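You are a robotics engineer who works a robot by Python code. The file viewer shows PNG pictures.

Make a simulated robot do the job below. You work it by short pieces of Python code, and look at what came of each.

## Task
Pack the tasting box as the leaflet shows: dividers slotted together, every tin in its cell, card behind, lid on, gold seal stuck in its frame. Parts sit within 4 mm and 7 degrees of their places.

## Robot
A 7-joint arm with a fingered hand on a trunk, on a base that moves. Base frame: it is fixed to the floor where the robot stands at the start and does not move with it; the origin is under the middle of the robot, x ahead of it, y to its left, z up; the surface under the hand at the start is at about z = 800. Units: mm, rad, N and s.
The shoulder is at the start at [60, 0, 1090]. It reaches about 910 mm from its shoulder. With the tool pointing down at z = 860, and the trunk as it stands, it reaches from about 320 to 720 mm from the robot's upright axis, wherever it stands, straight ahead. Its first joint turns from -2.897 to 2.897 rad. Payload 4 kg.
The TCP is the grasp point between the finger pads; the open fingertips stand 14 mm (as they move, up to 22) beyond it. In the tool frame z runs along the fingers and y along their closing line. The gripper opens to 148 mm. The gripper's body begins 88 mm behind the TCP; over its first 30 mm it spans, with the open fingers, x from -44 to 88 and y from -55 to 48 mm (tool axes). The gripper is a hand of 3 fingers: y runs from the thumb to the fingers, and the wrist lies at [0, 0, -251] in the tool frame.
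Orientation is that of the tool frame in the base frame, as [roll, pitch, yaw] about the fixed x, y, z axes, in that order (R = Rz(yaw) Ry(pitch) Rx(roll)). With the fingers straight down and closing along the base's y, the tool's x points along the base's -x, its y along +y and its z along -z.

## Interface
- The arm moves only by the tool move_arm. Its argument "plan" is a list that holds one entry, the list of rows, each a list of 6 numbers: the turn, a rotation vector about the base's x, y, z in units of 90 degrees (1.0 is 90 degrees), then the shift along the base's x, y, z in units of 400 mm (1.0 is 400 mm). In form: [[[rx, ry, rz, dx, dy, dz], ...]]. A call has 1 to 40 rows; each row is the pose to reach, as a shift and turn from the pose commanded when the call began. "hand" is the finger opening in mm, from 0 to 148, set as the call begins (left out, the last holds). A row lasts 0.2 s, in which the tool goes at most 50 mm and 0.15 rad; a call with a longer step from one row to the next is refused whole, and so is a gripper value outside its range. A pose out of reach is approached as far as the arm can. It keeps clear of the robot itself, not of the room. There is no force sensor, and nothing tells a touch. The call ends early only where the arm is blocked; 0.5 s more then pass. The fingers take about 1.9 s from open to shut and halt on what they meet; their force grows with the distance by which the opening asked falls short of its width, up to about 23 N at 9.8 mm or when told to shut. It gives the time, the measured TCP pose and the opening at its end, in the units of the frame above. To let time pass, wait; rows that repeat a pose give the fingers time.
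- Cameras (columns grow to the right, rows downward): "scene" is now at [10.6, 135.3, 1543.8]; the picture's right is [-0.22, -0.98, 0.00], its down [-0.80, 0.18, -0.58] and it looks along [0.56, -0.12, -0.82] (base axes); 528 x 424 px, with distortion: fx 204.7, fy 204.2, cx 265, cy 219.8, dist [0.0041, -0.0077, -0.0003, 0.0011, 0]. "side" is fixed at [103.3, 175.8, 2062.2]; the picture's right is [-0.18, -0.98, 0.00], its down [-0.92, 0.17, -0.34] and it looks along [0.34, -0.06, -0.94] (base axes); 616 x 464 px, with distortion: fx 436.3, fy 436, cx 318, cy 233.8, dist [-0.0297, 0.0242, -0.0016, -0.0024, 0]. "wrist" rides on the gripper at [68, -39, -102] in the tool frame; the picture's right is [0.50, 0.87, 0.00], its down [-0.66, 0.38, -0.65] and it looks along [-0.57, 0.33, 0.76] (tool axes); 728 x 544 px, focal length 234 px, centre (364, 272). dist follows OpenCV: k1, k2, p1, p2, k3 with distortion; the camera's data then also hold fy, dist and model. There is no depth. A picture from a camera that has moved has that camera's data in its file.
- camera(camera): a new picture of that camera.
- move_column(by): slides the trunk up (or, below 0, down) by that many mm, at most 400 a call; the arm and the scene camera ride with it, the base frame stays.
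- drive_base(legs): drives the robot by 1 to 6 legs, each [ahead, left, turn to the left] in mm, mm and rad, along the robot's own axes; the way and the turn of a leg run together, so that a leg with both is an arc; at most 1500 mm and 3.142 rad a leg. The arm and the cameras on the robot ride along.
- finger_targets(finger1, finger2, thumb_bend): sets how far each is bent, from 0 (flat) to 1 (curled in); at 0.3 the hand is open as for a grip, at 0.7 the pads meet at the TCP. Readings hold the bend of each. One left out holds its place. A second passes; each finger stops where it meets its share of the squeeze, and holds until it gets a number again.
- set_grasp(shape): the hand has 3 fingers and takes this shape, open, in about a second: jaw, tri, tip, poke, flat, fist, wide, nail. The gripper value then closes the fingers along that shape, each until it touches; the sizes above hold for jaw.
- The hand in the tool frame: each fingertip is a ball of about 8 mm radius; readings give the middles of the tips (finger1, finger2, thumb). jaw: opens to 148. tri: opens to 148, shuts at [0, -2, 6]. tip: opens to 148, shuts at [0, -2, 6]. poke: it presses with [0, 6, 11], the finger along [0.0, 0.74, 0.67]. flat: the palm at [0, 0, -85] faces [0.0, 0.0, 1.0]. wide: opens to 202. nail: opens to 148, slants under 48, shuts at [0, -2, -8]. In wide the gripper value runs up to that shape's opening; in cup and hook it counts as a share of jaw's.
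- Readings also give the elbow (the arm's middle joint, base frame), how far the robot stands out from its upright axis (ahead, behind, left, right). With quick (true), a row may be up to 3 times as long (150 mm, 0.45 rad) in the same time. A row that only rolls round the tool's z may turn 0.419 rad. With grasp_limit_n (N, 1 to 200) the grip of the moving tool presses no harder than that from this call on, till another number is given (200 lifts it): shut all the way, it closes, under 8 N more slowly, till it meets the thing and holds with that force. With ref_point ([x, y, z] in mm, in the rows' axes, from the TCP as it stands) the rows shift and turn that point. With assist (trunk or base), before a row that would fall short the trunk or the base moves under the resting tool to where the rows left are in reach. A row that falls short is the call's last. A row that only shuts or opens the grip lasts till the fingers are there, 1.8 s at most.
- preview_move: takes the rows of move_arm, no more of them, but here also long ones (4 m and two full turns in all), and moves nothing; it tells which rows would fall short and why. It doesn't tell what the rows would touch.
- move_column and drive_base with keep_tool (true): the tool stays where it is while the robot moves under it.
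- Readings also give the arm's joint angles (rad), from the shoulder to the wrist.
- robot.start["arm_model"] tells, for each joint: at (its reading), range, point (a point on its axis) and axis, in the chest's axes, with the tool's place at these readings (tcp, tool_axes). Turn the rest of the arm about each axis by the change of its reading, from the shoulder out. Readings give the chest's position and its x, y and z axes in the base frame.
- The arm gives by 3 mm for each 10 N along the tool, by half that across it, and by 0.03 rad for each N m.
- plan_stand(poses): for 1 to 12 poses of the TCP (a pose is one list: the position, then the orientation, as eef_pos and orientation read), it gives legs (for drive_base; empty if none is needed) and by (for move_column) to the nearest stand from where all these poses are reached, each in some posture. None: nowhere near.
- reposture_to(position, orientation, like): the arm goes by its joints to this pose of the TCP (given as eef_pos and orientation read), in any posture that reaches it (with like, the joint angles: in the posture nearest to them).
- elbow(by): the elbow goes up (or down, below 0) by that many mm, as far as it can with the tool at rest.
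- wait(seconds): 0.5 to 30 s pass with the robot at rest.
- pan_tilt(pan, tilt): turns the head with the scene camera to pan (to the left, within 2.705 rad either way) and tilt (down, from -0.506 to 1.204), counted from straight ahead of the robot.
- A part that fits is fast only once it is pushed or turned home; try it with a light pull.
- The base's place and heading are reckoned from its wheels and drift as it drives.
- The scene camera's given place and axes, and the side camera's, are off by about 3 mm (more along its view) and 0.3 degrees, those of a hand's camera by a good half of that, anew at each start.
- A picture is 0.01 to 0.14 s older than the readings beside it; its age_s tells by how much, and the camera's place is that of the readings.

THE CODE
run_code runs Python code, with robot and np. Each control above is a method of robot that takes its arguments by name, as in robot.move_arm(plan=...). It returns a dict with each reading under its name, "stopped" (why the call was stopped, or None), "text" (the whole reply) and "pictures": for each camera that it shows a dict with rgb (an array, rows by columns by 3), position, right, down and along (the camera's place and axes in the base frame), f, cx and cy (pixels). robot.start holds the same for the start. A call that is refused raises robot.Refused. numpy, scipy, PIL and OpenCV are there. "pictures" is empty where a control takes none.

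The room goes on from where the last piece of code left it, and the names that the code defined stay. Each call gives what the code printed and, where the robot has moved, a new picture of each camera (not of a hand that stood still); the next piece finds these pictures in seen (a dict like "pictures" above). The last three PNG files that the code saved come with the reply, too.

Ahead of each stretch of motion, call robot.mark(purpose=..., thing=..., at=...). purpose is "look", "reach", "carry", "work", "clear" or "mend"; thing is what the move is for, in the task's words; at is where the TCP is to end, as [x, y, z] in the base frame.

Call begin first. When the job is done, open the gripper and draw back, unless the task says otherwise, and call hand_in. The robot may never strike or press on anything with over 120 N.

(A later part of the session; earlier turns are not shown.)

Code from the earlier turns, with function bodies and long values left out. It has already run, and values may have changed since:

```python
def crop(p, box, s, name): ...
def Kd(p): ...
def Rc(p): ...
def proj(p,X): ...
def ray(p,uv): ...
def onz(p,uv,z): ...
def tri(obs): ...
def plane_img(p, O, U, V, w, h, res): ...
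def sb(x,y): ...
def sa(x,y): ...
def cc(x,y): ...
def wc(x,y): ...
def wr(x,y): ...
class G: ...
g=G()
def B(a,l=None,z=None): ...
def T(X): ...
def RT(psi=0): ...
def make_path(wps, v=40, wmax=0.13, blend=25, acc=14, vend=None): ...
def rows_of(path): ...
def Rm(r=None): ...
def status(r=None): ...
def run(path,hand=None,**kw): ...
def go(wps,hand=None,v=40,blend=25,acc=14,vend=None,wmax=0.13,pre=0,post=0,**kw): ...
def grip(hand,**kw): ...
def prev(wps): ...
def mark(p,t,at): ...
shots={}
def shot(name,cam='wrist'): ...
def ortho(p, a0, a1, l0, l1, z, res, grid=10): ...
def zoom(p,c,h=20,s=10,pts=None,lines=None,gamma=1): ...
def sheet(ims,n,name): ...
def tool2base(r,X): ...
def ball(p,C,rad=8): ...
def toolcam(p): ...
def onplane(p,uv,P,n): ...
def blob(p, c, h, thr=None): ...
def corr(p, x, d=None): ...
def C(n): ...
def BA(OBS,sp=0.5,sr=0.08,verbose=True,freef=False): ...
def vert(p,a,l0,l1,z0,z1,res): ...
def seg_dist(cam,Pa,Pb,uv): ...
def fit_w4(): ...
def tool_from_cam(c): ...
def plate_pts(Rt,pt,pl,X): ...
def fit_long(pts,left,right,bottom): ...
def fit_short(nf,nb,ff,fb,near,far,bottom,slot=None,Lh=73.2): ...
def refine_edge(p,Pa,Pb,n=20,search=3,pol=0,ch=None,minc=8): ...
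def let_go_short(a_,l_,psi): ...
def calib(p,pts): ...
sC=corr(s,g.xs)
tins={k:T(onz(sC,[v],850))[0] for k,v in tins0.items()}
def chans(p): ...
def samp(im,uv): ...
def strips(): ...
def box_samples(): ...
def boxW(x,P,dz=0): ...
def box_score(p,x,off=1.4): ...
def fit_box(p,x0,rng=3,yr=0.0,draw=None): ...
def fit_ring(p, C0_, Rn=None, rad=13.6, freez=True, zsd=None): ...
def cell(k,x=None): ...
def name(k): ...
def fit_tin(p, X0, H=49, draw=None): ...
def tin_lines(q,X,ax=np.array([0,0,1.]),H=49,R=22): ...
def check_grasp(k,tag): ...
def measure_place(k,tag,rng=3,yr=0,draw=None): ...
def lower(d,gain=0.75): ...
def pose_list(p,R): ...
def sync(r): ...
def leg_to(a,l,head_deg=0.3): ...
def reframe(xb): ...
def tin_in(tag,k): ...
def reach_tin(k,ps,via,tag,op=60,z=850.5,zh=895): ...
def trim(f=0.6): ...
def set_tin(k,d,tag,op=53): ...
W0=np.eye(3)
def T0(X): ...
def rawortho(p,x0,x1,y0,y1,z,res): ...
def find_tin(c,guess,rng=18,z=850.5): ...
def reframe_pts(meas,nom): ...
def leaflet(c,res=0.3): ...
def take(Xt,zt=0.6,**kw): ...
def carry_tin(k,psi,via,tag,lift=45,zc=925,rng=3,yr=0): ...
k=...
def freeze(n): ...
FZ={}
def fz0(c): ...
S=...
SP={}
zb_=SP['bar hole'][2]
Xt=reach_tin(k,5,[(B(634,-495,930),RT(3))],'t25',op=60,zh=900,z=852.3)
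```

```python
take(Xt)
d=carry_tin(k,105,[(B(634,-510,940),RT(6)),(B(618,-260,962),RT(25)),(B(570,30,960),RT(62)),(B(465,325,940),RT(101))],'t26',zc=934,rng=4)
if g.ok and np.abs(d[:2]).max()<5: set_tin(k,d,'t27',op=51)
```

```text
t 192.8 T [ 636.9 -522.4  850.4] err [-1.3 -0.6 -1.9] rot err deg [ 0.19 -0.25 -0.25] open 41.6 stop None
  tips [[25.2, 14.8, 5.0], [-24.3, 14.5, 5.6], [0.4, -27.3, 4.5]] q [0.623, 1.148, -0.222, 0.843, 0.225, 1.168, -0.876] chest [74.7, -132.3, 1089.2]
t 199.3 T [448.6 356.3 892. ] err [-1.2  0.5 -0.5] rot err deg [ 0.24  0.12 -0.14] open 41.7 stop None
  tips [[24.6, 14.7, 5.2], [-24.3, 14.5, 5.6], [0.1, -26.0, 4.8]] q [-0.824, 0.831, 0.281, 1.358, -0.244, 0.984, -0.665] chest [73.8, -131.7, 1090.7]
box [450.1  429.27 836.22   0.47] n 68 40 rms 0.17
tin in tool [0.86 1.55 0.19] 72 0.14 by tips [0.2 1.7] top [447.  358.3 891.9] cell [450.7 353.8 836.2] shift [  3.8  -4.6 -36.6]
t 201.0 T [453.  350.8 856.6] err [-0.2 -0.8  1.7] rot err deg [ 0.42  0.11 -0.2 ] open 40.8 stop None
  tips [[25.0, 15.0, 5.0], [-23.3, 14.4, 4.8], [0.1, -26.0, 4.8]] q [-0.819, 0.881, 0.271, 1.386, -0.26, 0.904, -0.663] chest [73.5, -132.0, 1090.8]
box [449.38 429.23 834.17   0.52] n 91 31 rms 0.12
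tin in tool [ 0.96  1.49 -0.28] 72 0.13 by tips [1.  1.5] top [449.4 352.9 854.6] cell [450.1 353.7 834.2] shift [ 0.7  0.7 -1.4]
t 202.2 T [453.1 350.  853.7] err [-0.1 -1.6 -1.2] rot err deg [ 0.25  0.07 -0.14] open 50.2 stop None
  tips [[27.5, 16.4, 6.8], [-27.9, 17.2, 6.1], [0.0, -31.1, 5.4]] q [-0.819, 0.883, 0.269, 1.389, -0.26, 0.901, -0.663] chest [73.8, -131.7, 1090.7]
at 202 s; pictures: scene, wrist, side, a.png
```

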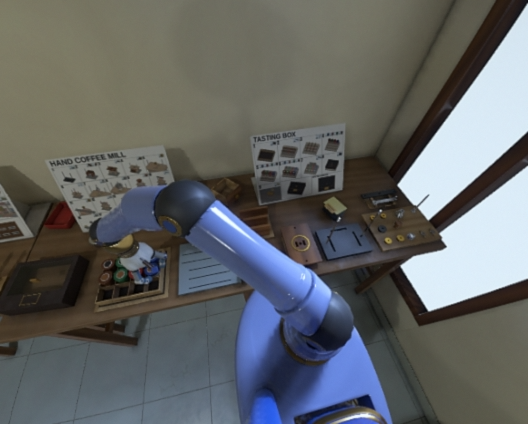

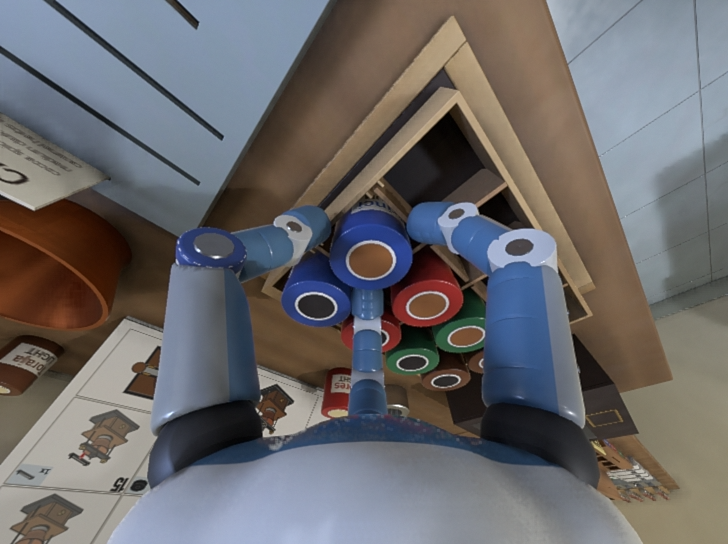

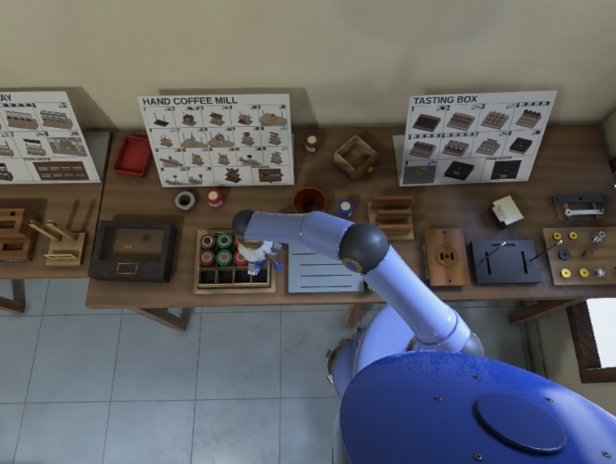

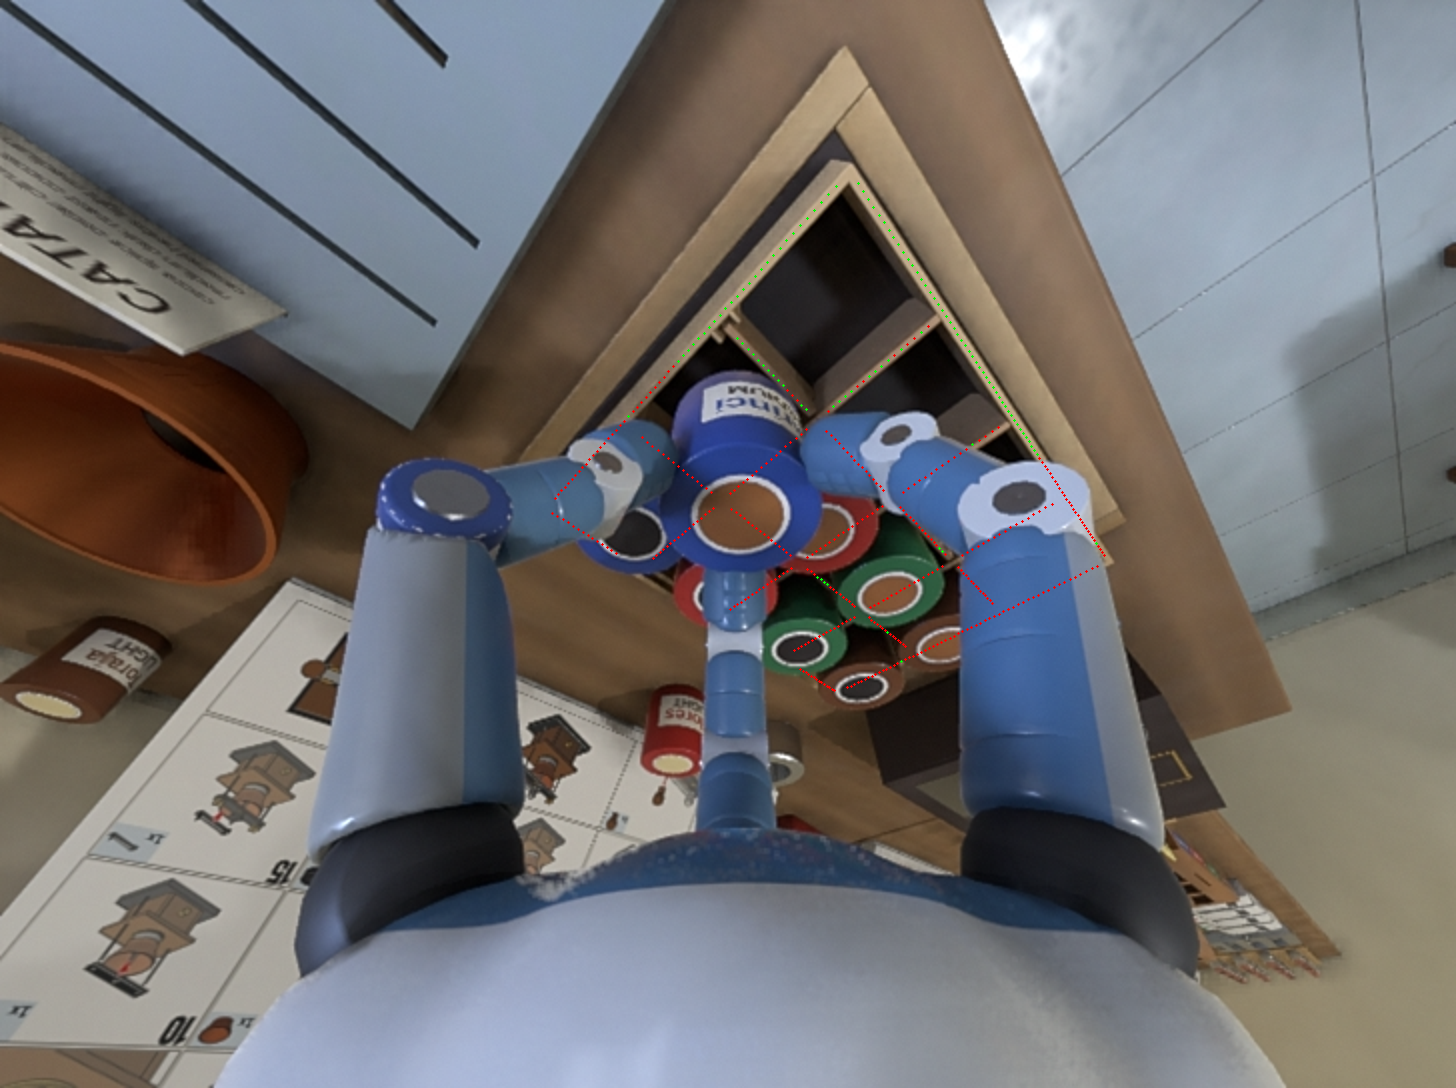

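```python
def off_tin(z=897):
    # rise centred on the tin just let go
    d_=g.R.apply([g.X[0],g.X[1],0]);d_[2]=0;q=g.p+0.7*d_
    return [(np.r_[q[:2],g.p[2]+4],g.R),(np.r_[q[:2],z],g.R)]
k='green/white';ps=20
Xt=reach_tin(k,ps,off_tin()+[(B(420,180,910),RT(60))],'t28',op=60,zh=892,z=852.5)
```

```text
t 206.5 T [374.9  20.3 852.7] err [-1.1  0.8  0.2] rot err deg [ 0.27 -0.24  0.17] open 59.0 stop None
  tips [[33.2, 19.4, 6.0], [-32.8, 19.0, 5.9], [-0.2, -36.8, 6.0]] q [-0.579, 0.293, -0.044, 2.56, 0.047, 0.284, 0.15] chest [73.8, -131.7, 1090.7]
tin top in tool frame [-4.9  1.   2.1] 72 0.11 table [376.   15.7 849.3]
at 207 s; pictures: scene, wrist, side
```

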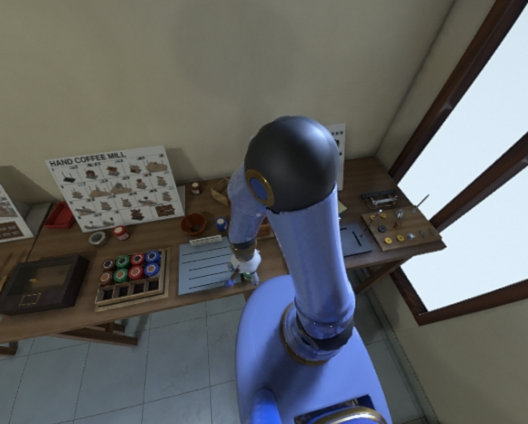

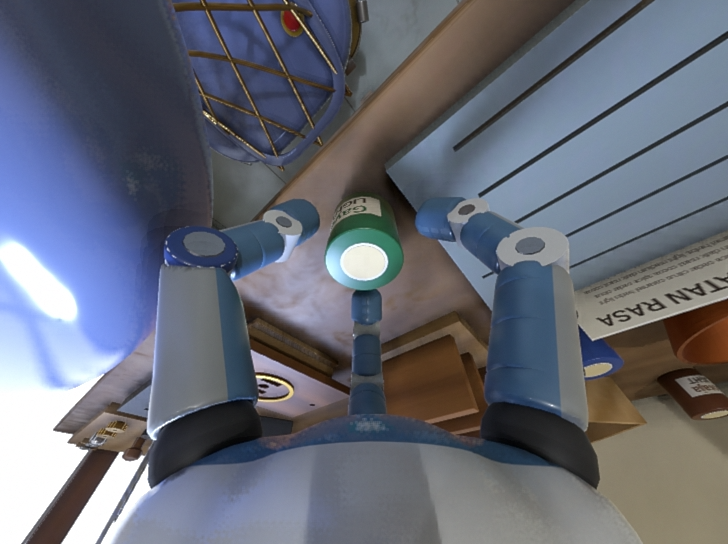

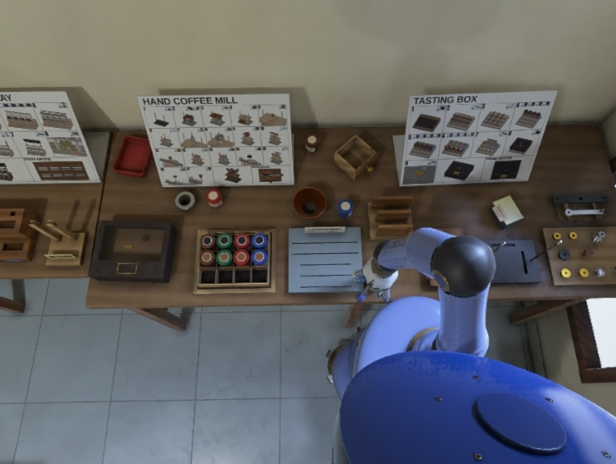

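```python
import inspect
print(cell(k), T(g.p))
via=[(B(402,110,930),RT(14)),(B(405,330,930),RT(4))]
ce=cell(k)
wp=[(g.p+[0,0,45],g.R)]+via+[(B(ce[0],ce[1],922),RT(0)),(B(ce[0],ce[1],892.5),RT(0))]
r=prev(wp)
```

```text
[399.14060036 455.16785764 837.1       ] [376.   19.5 852.5]
every row is in reach
fingertips at the last pose, as now bent (base frame): [[493.0, 412.0, 886.0], [482.0, 347.0, 886.0], [432.0, 389.0, 886.0]]
at 207 s; pictures: scene, wrist, side
```

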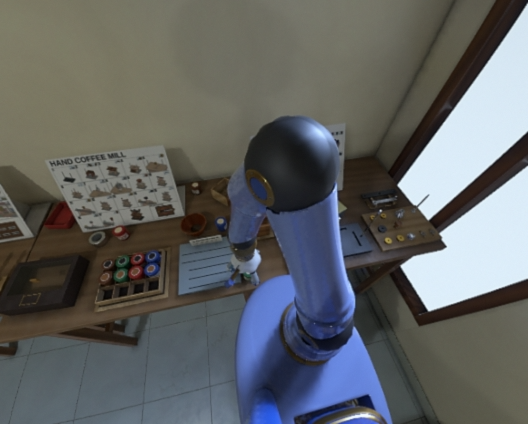

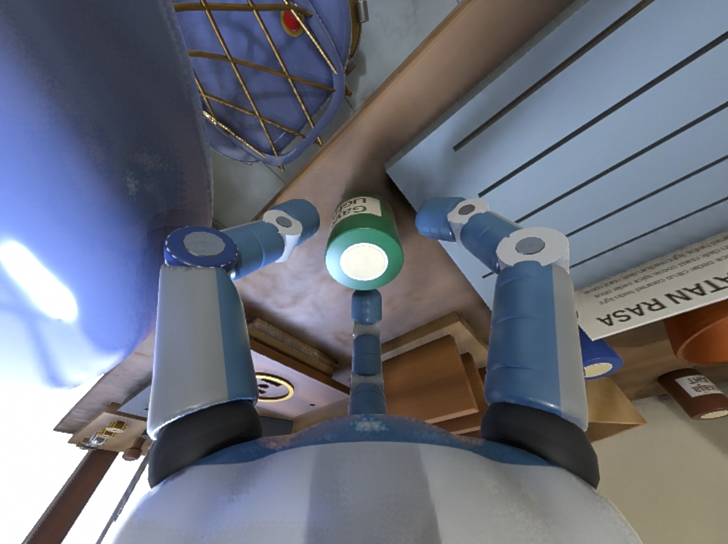

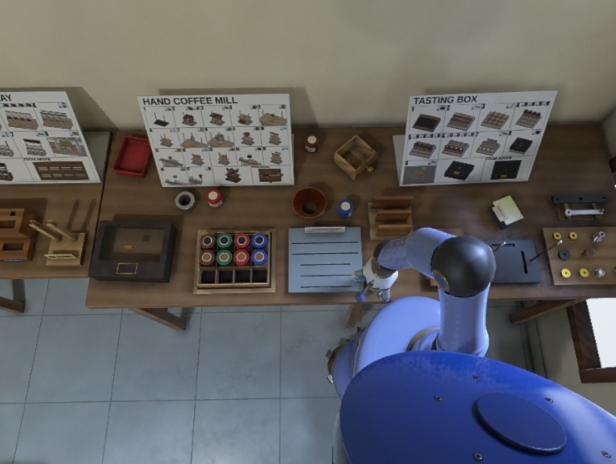

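```python
take(Xt)
d=carry_tin(k,0,via,'t29',zc=930,rng=4)
print(g.ok)
```

```text
t 207.8 T [377.2  15.9 849.4] err [-1.   0.  -1.6] rot err deg [ 0.27 -0.24  0.17] open 39.8 stop None
  tips [[24.8, 13.5, 5.8], [-24.9, 15.2, 6.2], [0.0, -26.5, 6.2]] q [-0.56, 0.298, -0.042, 2.559, 0.047, 0.278, 0.133] chest [73.7, -131.8, 1090.7]
t 212.2 T [399.  455.4 890.5] err [-0.1  0.3 -2. ] rot err deg [ 0.   -0.32  0.29] open 40.3 stop None
  tips [[24.1, 13.9, 4.6], [-24.6, 14.1, 6.3], [0.5, -26.1, 6.5]] q [-1.164, 1.037, -0.023, 0.92, 0.016, 1.183, 1.154] chest [75.4, -132.4, 1090.1]
box [450.31 430.66 836.25   0.59] n 58 92 rms 0.15
tin in tool [-0.21  0.89  0.2 ] 72 0.1 by tips [-0.3  1.3] top [398.3 455.2 890. ] cell [400.1 454.3 836.3] shift [  1.6  -0.9 -34.6]
True
at 212 s; pictures: scene, wrist, side, a.png
```

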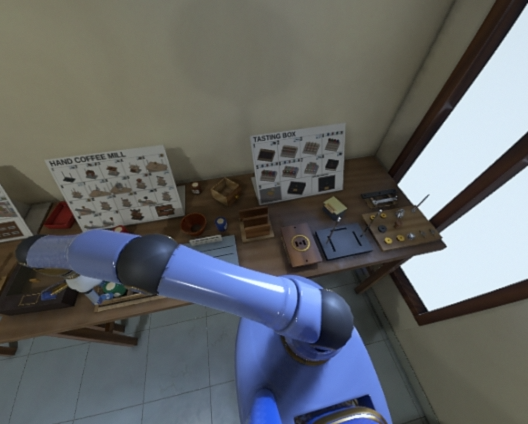

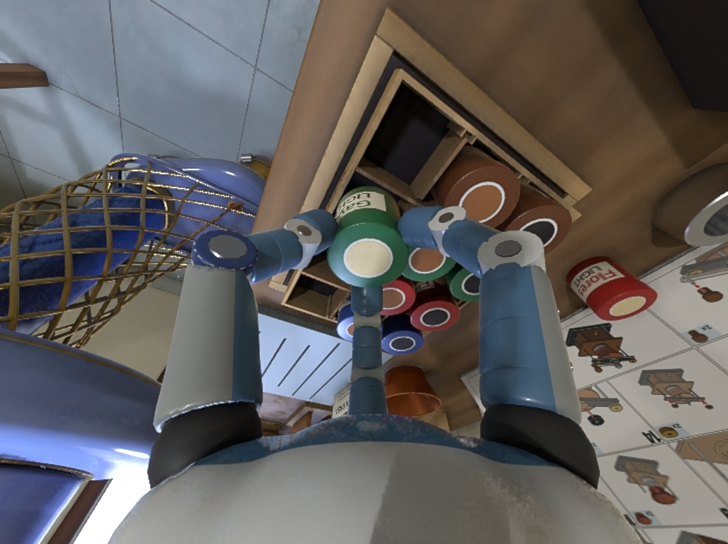

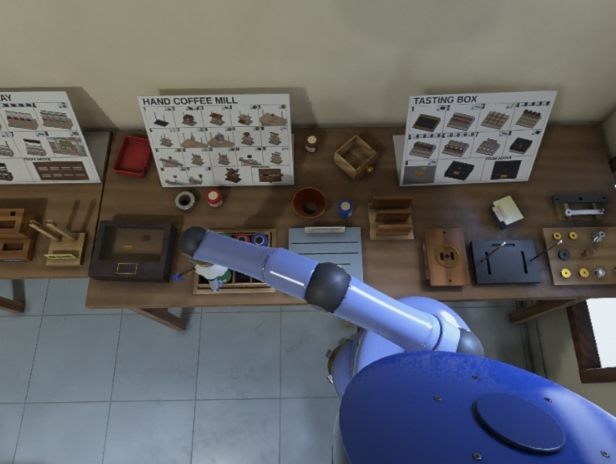

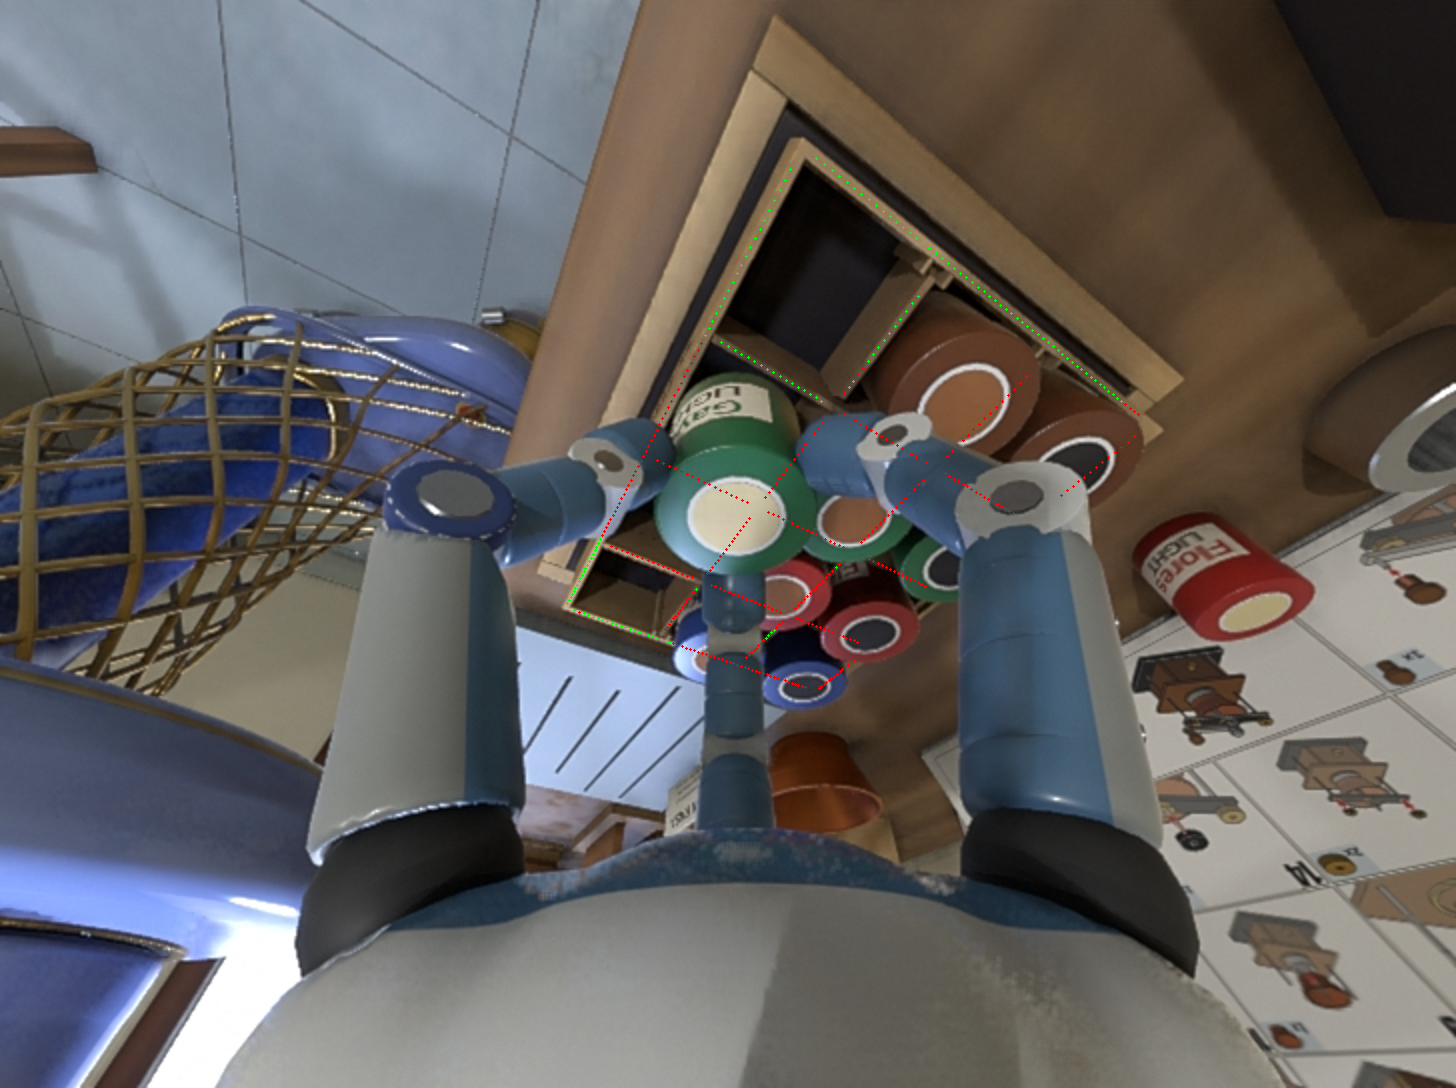

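```python
print(set_tin(k,d,'t30',op=51))
```

```text
t 214.2 T [399.4 454.8 855.7] err [-0.9  0.3 -1.2] rot err deg [ 0.   -0.32  0.29] open 40.3 stop None
  tips [[24.1, 13.9, 4.6], [-24.6, 14.1, 6.3], [0.5, -26.1, 6.5]] q [-1.162, 1.082, -0.021, 0.941, 0.016, 1.117, 1.154] chest [75.4, -132.4, 1090.1]
box [449.98 430.93 836.23   0.52] n 64 87 rms 0.17
tin in tool [-0.21  0.89  0.22] 72 0.1 by tips [-0.3  1.3] top [398.8 454.6 855.6] cell [399.8 454.7 836.2] shift [ 0.8  0.1 -0.3]
t 215.4 T [399.4 454.9 855.8] err [-0.9  0.4 -1.1] rot err deg [ 0.   -0.32  0.29] open 49.6 stop None
  tips [[27.6, 16.5, 6.1], [-28.9, 17.1, 6.7], [-0.6, -33.5, 6.7]] q [-1.162, 1.082, -0.021, 0.941, 0.016, 1.117, 1.154] chest [75.4, -132.4, 1090.1]
True
at 215 s; pictures: scene, wrist, side
```

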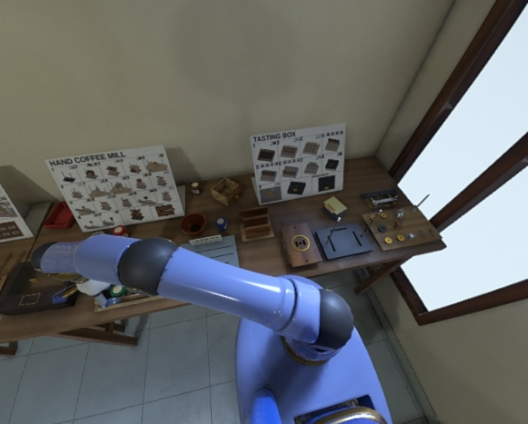

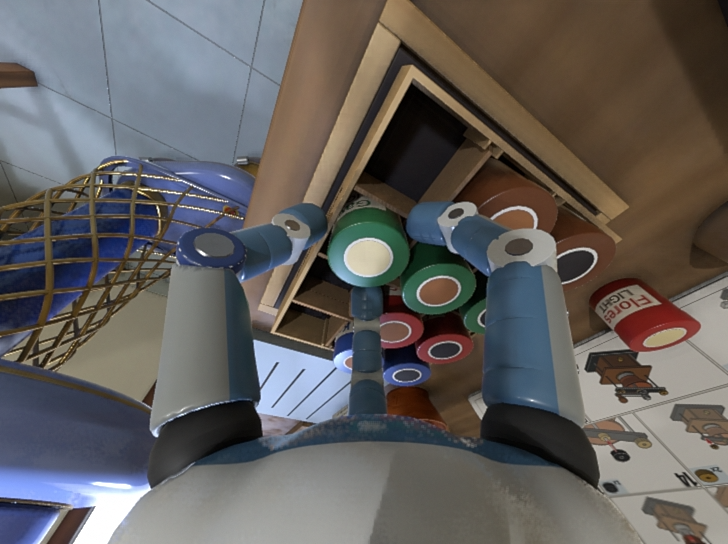

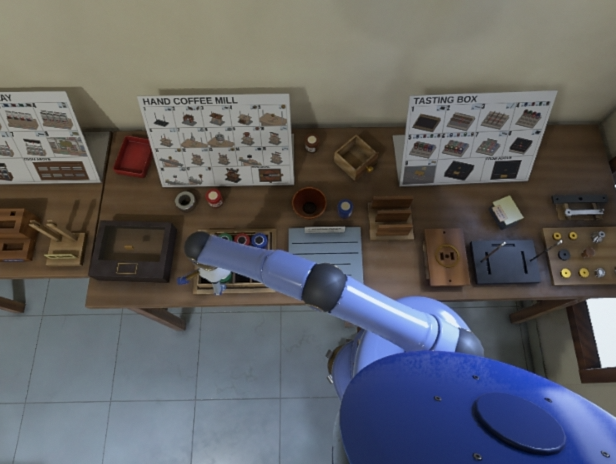

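```python
mark('clear',name(k),B(440,440,930))
wp=off_tin(897)+[(B(440,440,935),RT(15))]
go(wp,v=36,blend=14,acc=10)
lg=leg_to(122,175);print(lg)
mark('reach',name('brown/white'),B(440,440,935))
r=robot.drive_base(legs=[lg],keep_tool=True);print(r['text']);sync(r)
shot('t31');c=C('t31');xb=fit_box(c,g.box,rng=16,yr=2,draw='a.png')
```

```text
t 217.3 T [441.5 438.6 932.9] err [ 1.5 -1.4 -2.1] rot err deg [ 0.08 -0.31 -0.1 ] open 49.7 stop None
  tips [[28.9, 16.3, 5.6], [-28.9, 17.1, 6.7], [-0.6, -33.5, 6.7]] q [-1.072, 1.004, 0.028, 0.853, -0.026, 1.281, 0.845] chest [75.3, -132.5, 1090.1]
[29.90329160828171, 294.33027425083446, -0.007539459408056642]
time: 223.2
eef_pos: [508.0, 365.1, 933.8]
orientation: [3.137, -0.002, 1.664]
opening: 49.7
shape: jaw
bend: [0.57, 0.56, 0.57]
fingertips: [[28.9, 16.3, 5.6], [-28.9, 17.1, 6.7], [-0.6, -33.5, 6.7]]
joint angles: [-0.983, 0.644, 0.028, 1.529, -0.023, 0.965, 0.77]
elbow: [317.5, 142.6, 1336.8]
trunk travel left (down, up): [-525.0, 65.0]
robot x, y, heading: [105.6, -15.3, -0.151]
stands out: [397.0, 319.0, 520.0, 289.0]
chest position: [105.2, -14.5, 1089.7]
chest axes: [[0.9883, -0.1524, 0.0], [0.1524, 0.9883, -0.0002], [0.0001, 0.0002, 1.0]]
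head pan, tilt: [-0.218, 0.956]
stopped in leg 1: the robot was blocked (the scanner: something stands in the base's way); the commanded pose is now the measured one
t 223.2 T [440.3 443.2 933.8] err [0. 0. 0.] rot err deg [ 0.18 -0.23  0.  ] open 49.7 stop stopped in leg 1: the robot was blocked (the scanner: something stands in the base's way); the commanded pose is now the measured one
  tips [[28.9, 16.3, 5.6], [-28.9, 17.1, 6.7], [-0.6, -33.5, 6.7]] q [-0.983, 0.644, 0.028, 1.529, -0.023, 0.965, 0.77] chest [105.2, -14.5, 1089.7]
psi 14.61 robot [105.6, -15.3, -0.151] [104.4   3.    0. ]
box [449.88 434.05 836.36   0.65] n 119 93 rms 0.17
at 223 s; pictures: scene, wrist, side, a.png
```

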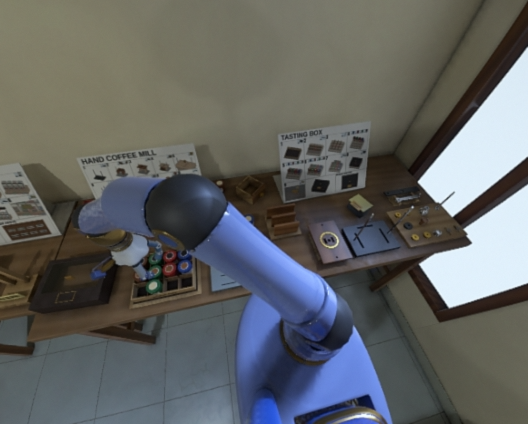

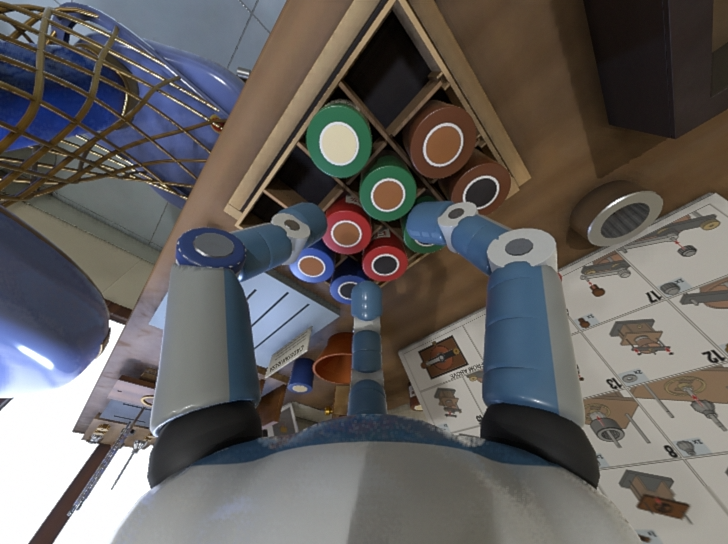

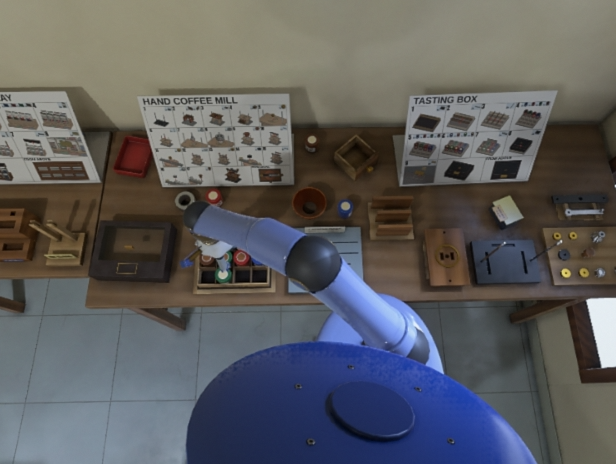

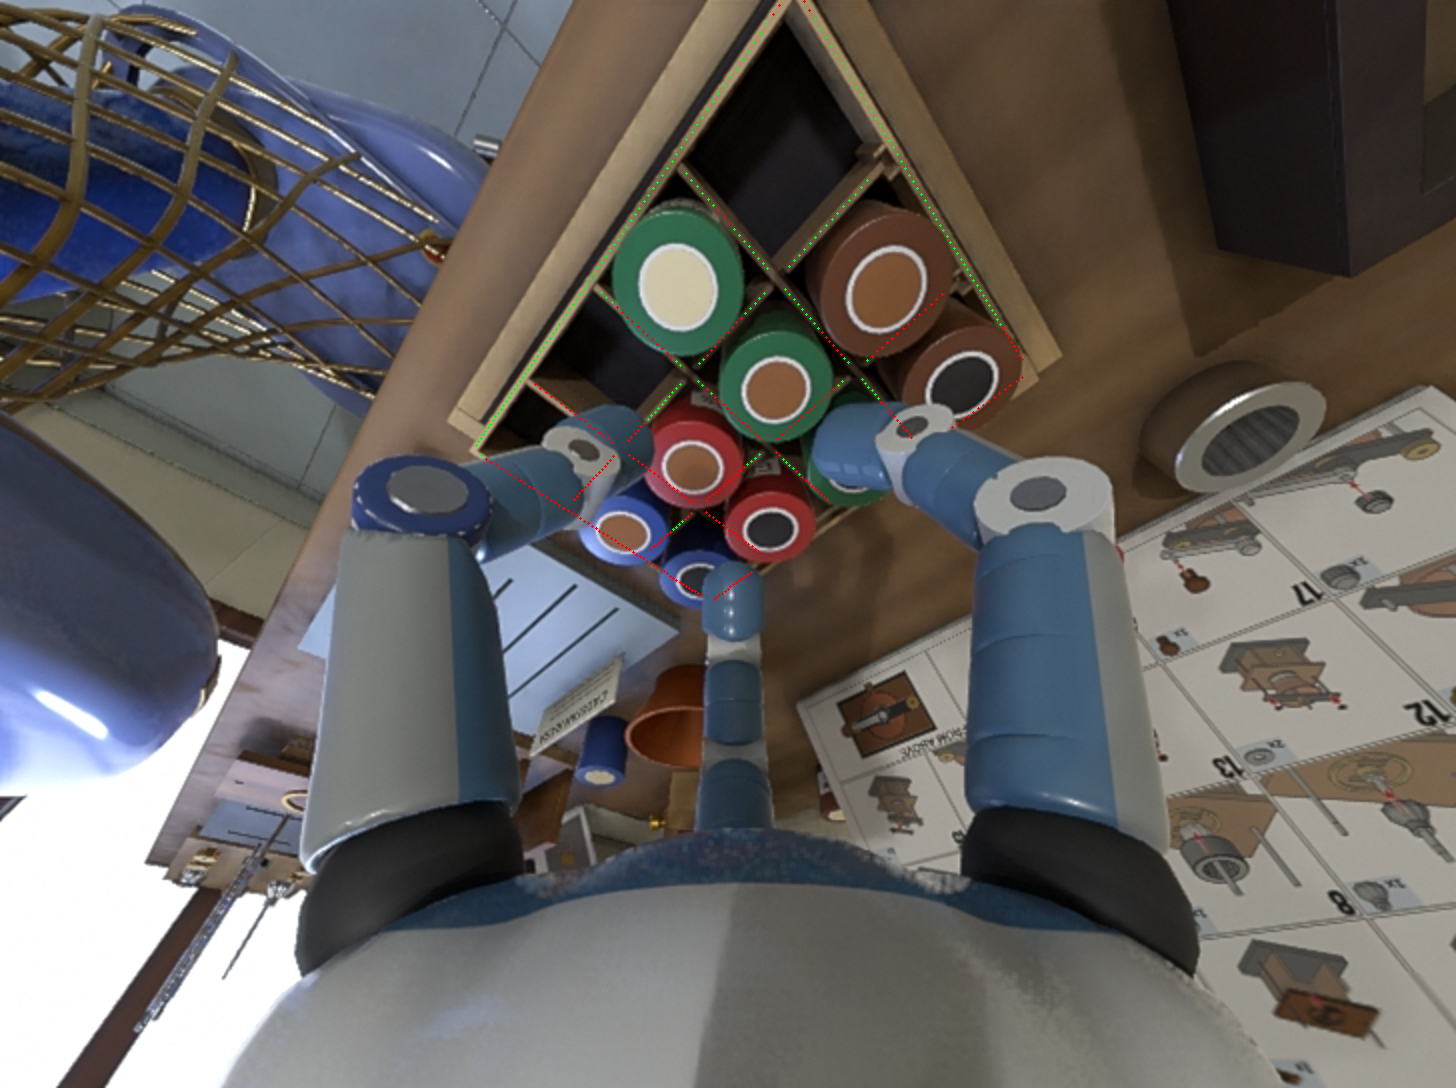

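```python
print(list(shots.keys()))
print(list(FZ.keys()))
from PIL import Image
im=seen['side']['rgb'];Image.fromarray(im[260:440,230:530]).resize((1200,720),Image.BICUBIC).save('a.png')
im=seen['scene']['rgb'];Image.fromarray(im[250:424,100:400]).resize((1200,696),Image.BICUBIC).save('b.png')
im=robot.start['pictures']['side']['rgb'];Image.fromarray(im).resize((1232,928),Image.BICUBIC).save('c.png')
```

```text
['w0', 'w1', 'w2', 'tmp', 'w3', 'w4', 'w5', 'w6', 'w7', 'w8', 'w9', 'w10', 'w11', 'w12', 'w13', 'w14', 'w15', 'w16', 'w17', 'w18', 'w19', 'w20', 'w21', 'w22', 'w23', 'w24', 'w25', 'w26', 'w27', 'w28', 'w29', 't1', 't2', 't3', 't4', 't5', 't6', 't7', 't8', 'd1', 't9', 't10', 't11', 't12', 't13', 't14', 't15', 't16', 't17', 't18', 't19', 't20', 't21', 'd2', 't22', 't23', 't24', 's1', 't25', 't26', 't27', 't28', 't29', 't30', 't31']
['s1', 't22', 'd2', 'w0', 't1', 't5', 'w5', 'w15', 'w23', 'w27', 'w29', 't2', 't6', 'side']
at 223 s; pictures: a.png, b.png, c.png
```

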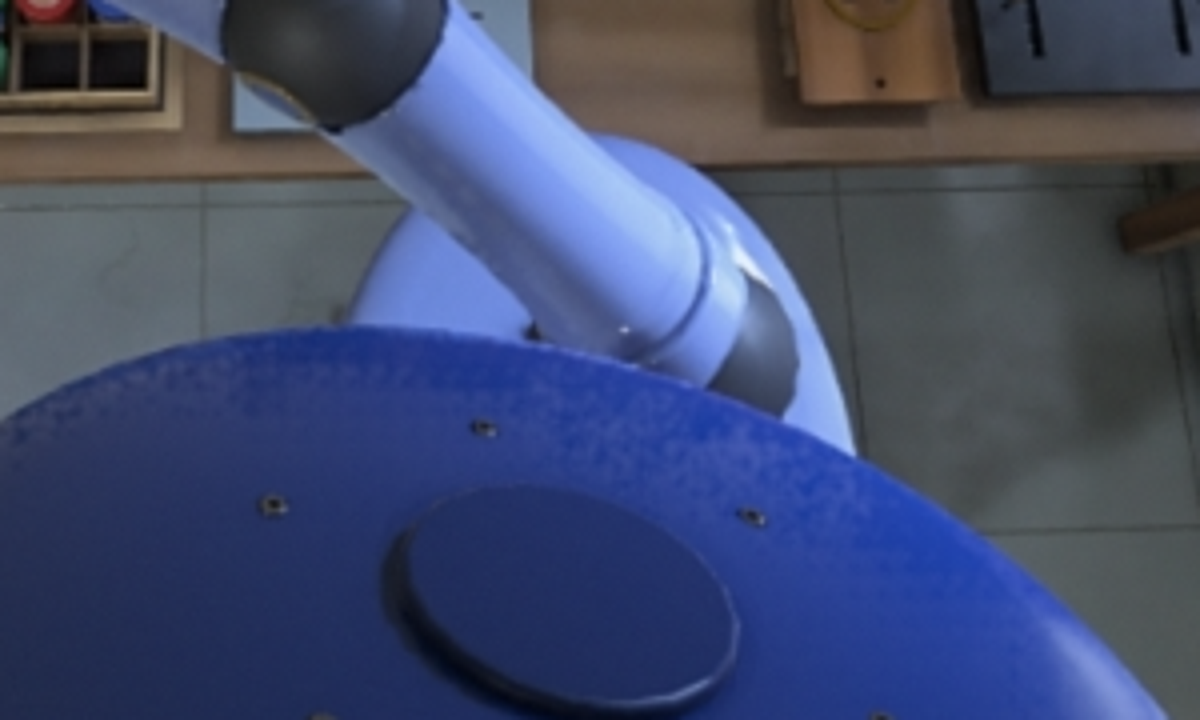

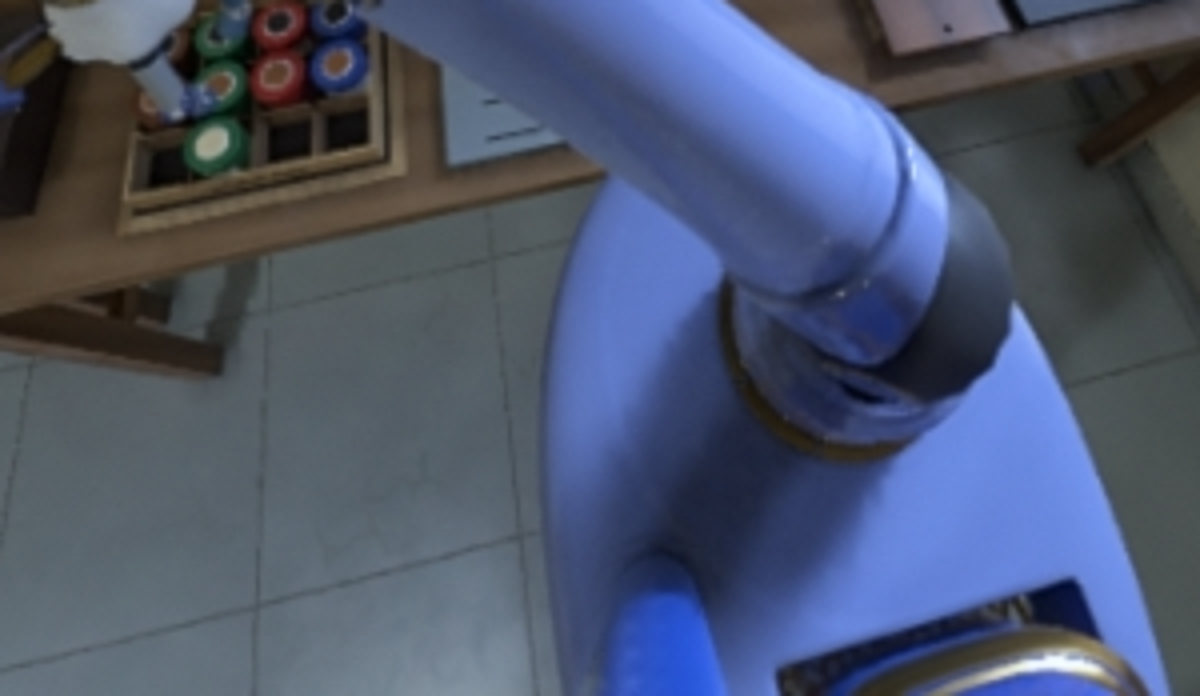

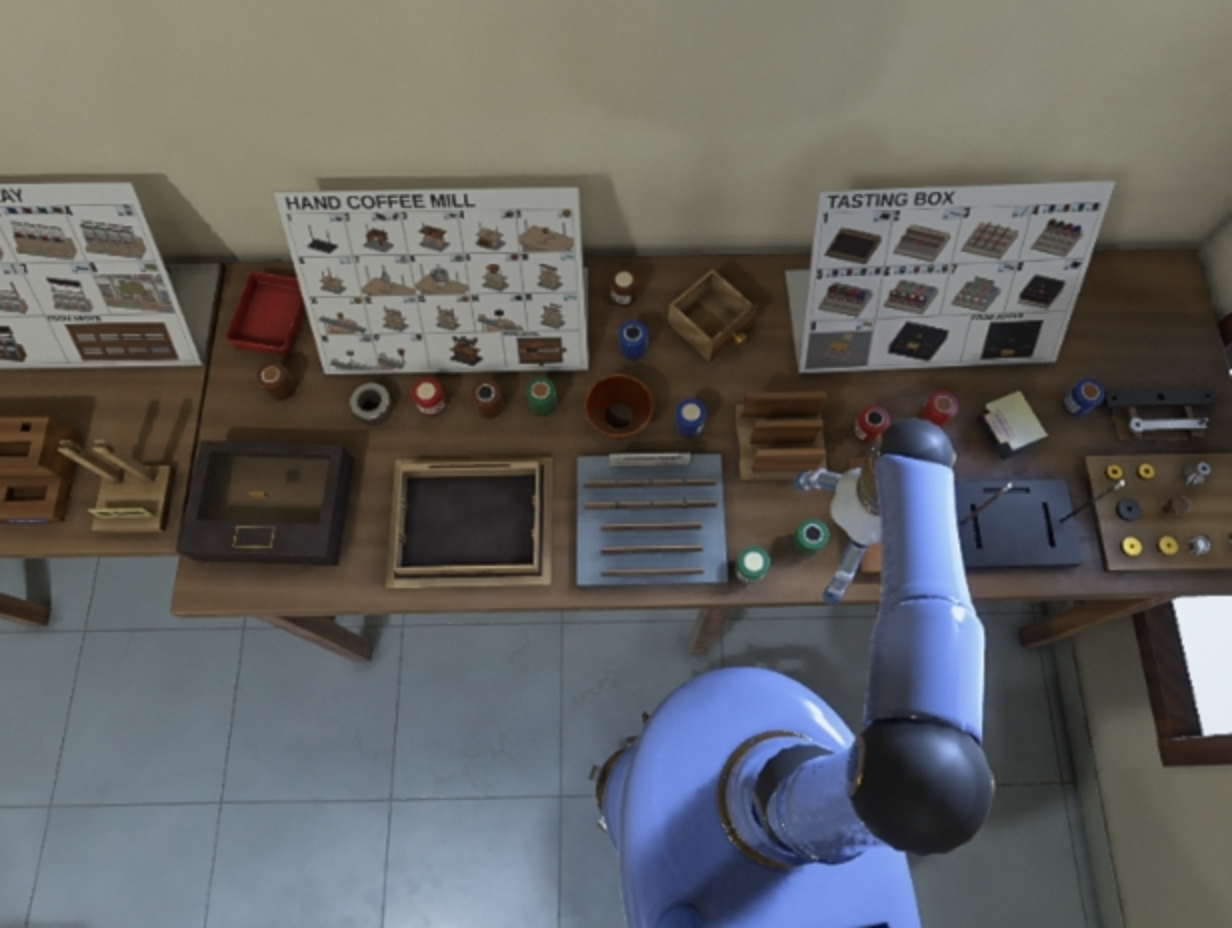

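```python
s0=dict(sC);s0['rgb']=robot.start['pictures']['side']['rgb']
im=s0['rgb'];Image.fromarray(im[290:350,320:380]).resize((900,900),Image.BICUBIC).save('a.png')
for uv in [(345,325.5),(353.5,326.5),(351,303.5),(362,303.5),(177,330),(185,329),(185.5,323)]:
    print(uv,[np.round(T0(onz(s0,np.array([uv],float),z)[0]),0) for z in (0,100,400)])
print(robot.start['text'])
```

```text
(345, 325.5) [array([370.,  57.,   0.]), array([355.,  63., 100.]), array([312.,  82., 400.])]
(353.5, 326.5) [array([364.,  17.,   0.]), array([350.,  25., 100.]), array([307.,  50., 400.])]
(351, 303.5) [array([473.,  24.,   0.]), array([454.,  32., 100.]), array([395.,  56., 400.])]
(362, 303.5) [array([472., -28.,   0.]), array([453., -18., 100.]), array([395.,  14., 400.])]
(177, 330) [array([360., 843.,   0.]), array([346., 811., 100.]), array([304., 716., 400.])]
(185, 329) [array([364., 806.,   0.]), array([350., 776., 100.]), array([307., 686., 400.])]
(185.5, 323) [array([392., 806.,   0.]), array([376., 776., 100.]), array([330., 686., 400.])]
time: 0.0
eef_pos: [347.2, -134.4, 1044.8]
orientation: [-3.141, 0.0, 3.141]
opening: 147.8
shape: jaw
bend: [0.3, 0.3, 0.3]
fingertips: [[70.9, 41.6, 5.7], [-71.6, 40.7, 6.3], [0.0, -82.4, 6.2]]
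joint angles: [-0.108, -0.058, -0.529, 2.152, -0.035, 1.038, -1.972]
elbow: [72.8, -16.5, 1427.4]
trunk travel left (down, up): [-525.0, 65.0]
robot x, y, heading: [0.5, 1.7, 0.003]
stands out: [430.0, 285.0, 323.0, 261.0]
chest position: [-0.9, -0.3, 1088.4]
chest axes: [[1.0, 0.0, 0.0], [0.0, 1.0, 0.0], [0.0, 0.0, 1.0]]
head pan, tilt: [-0.218, 0.956]
at 223 s; pictures: a.png
```

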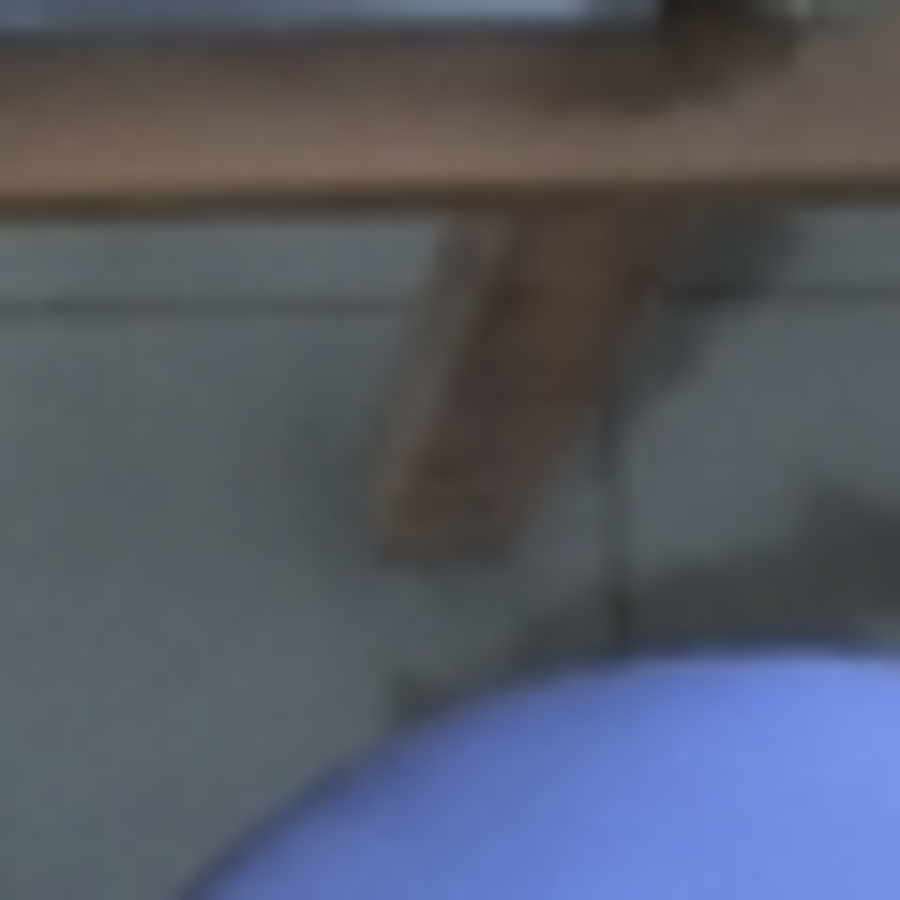

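```python
ims=[]
for n in ['t28','t29','t27','t25']:
    c=C(n);print(n,T(c['position']),shots[n]['read']['robot x, y, heading'])
    ims.append(ortho(c,-150,500,-450,300,150,1.1,grid=50))
sheet(ims,2,'a.png')
crop(shots['t28'],(150,0,450,200),4,'b.png')
```

```text
t28 [312.2  68.5 953.1] [76.3, -134.7, -0.149]
t29 [356.2 521.9 991.8] [76.3, -134.7, -0.149]
t27 [396.6 295.  955.9] [76.3, -134.7, -0.149]
t25 [ 589.8 -460.5  951.9] [76.3, -134.7, -0.149]
at 223 s; pictures: a.png, b.png
```

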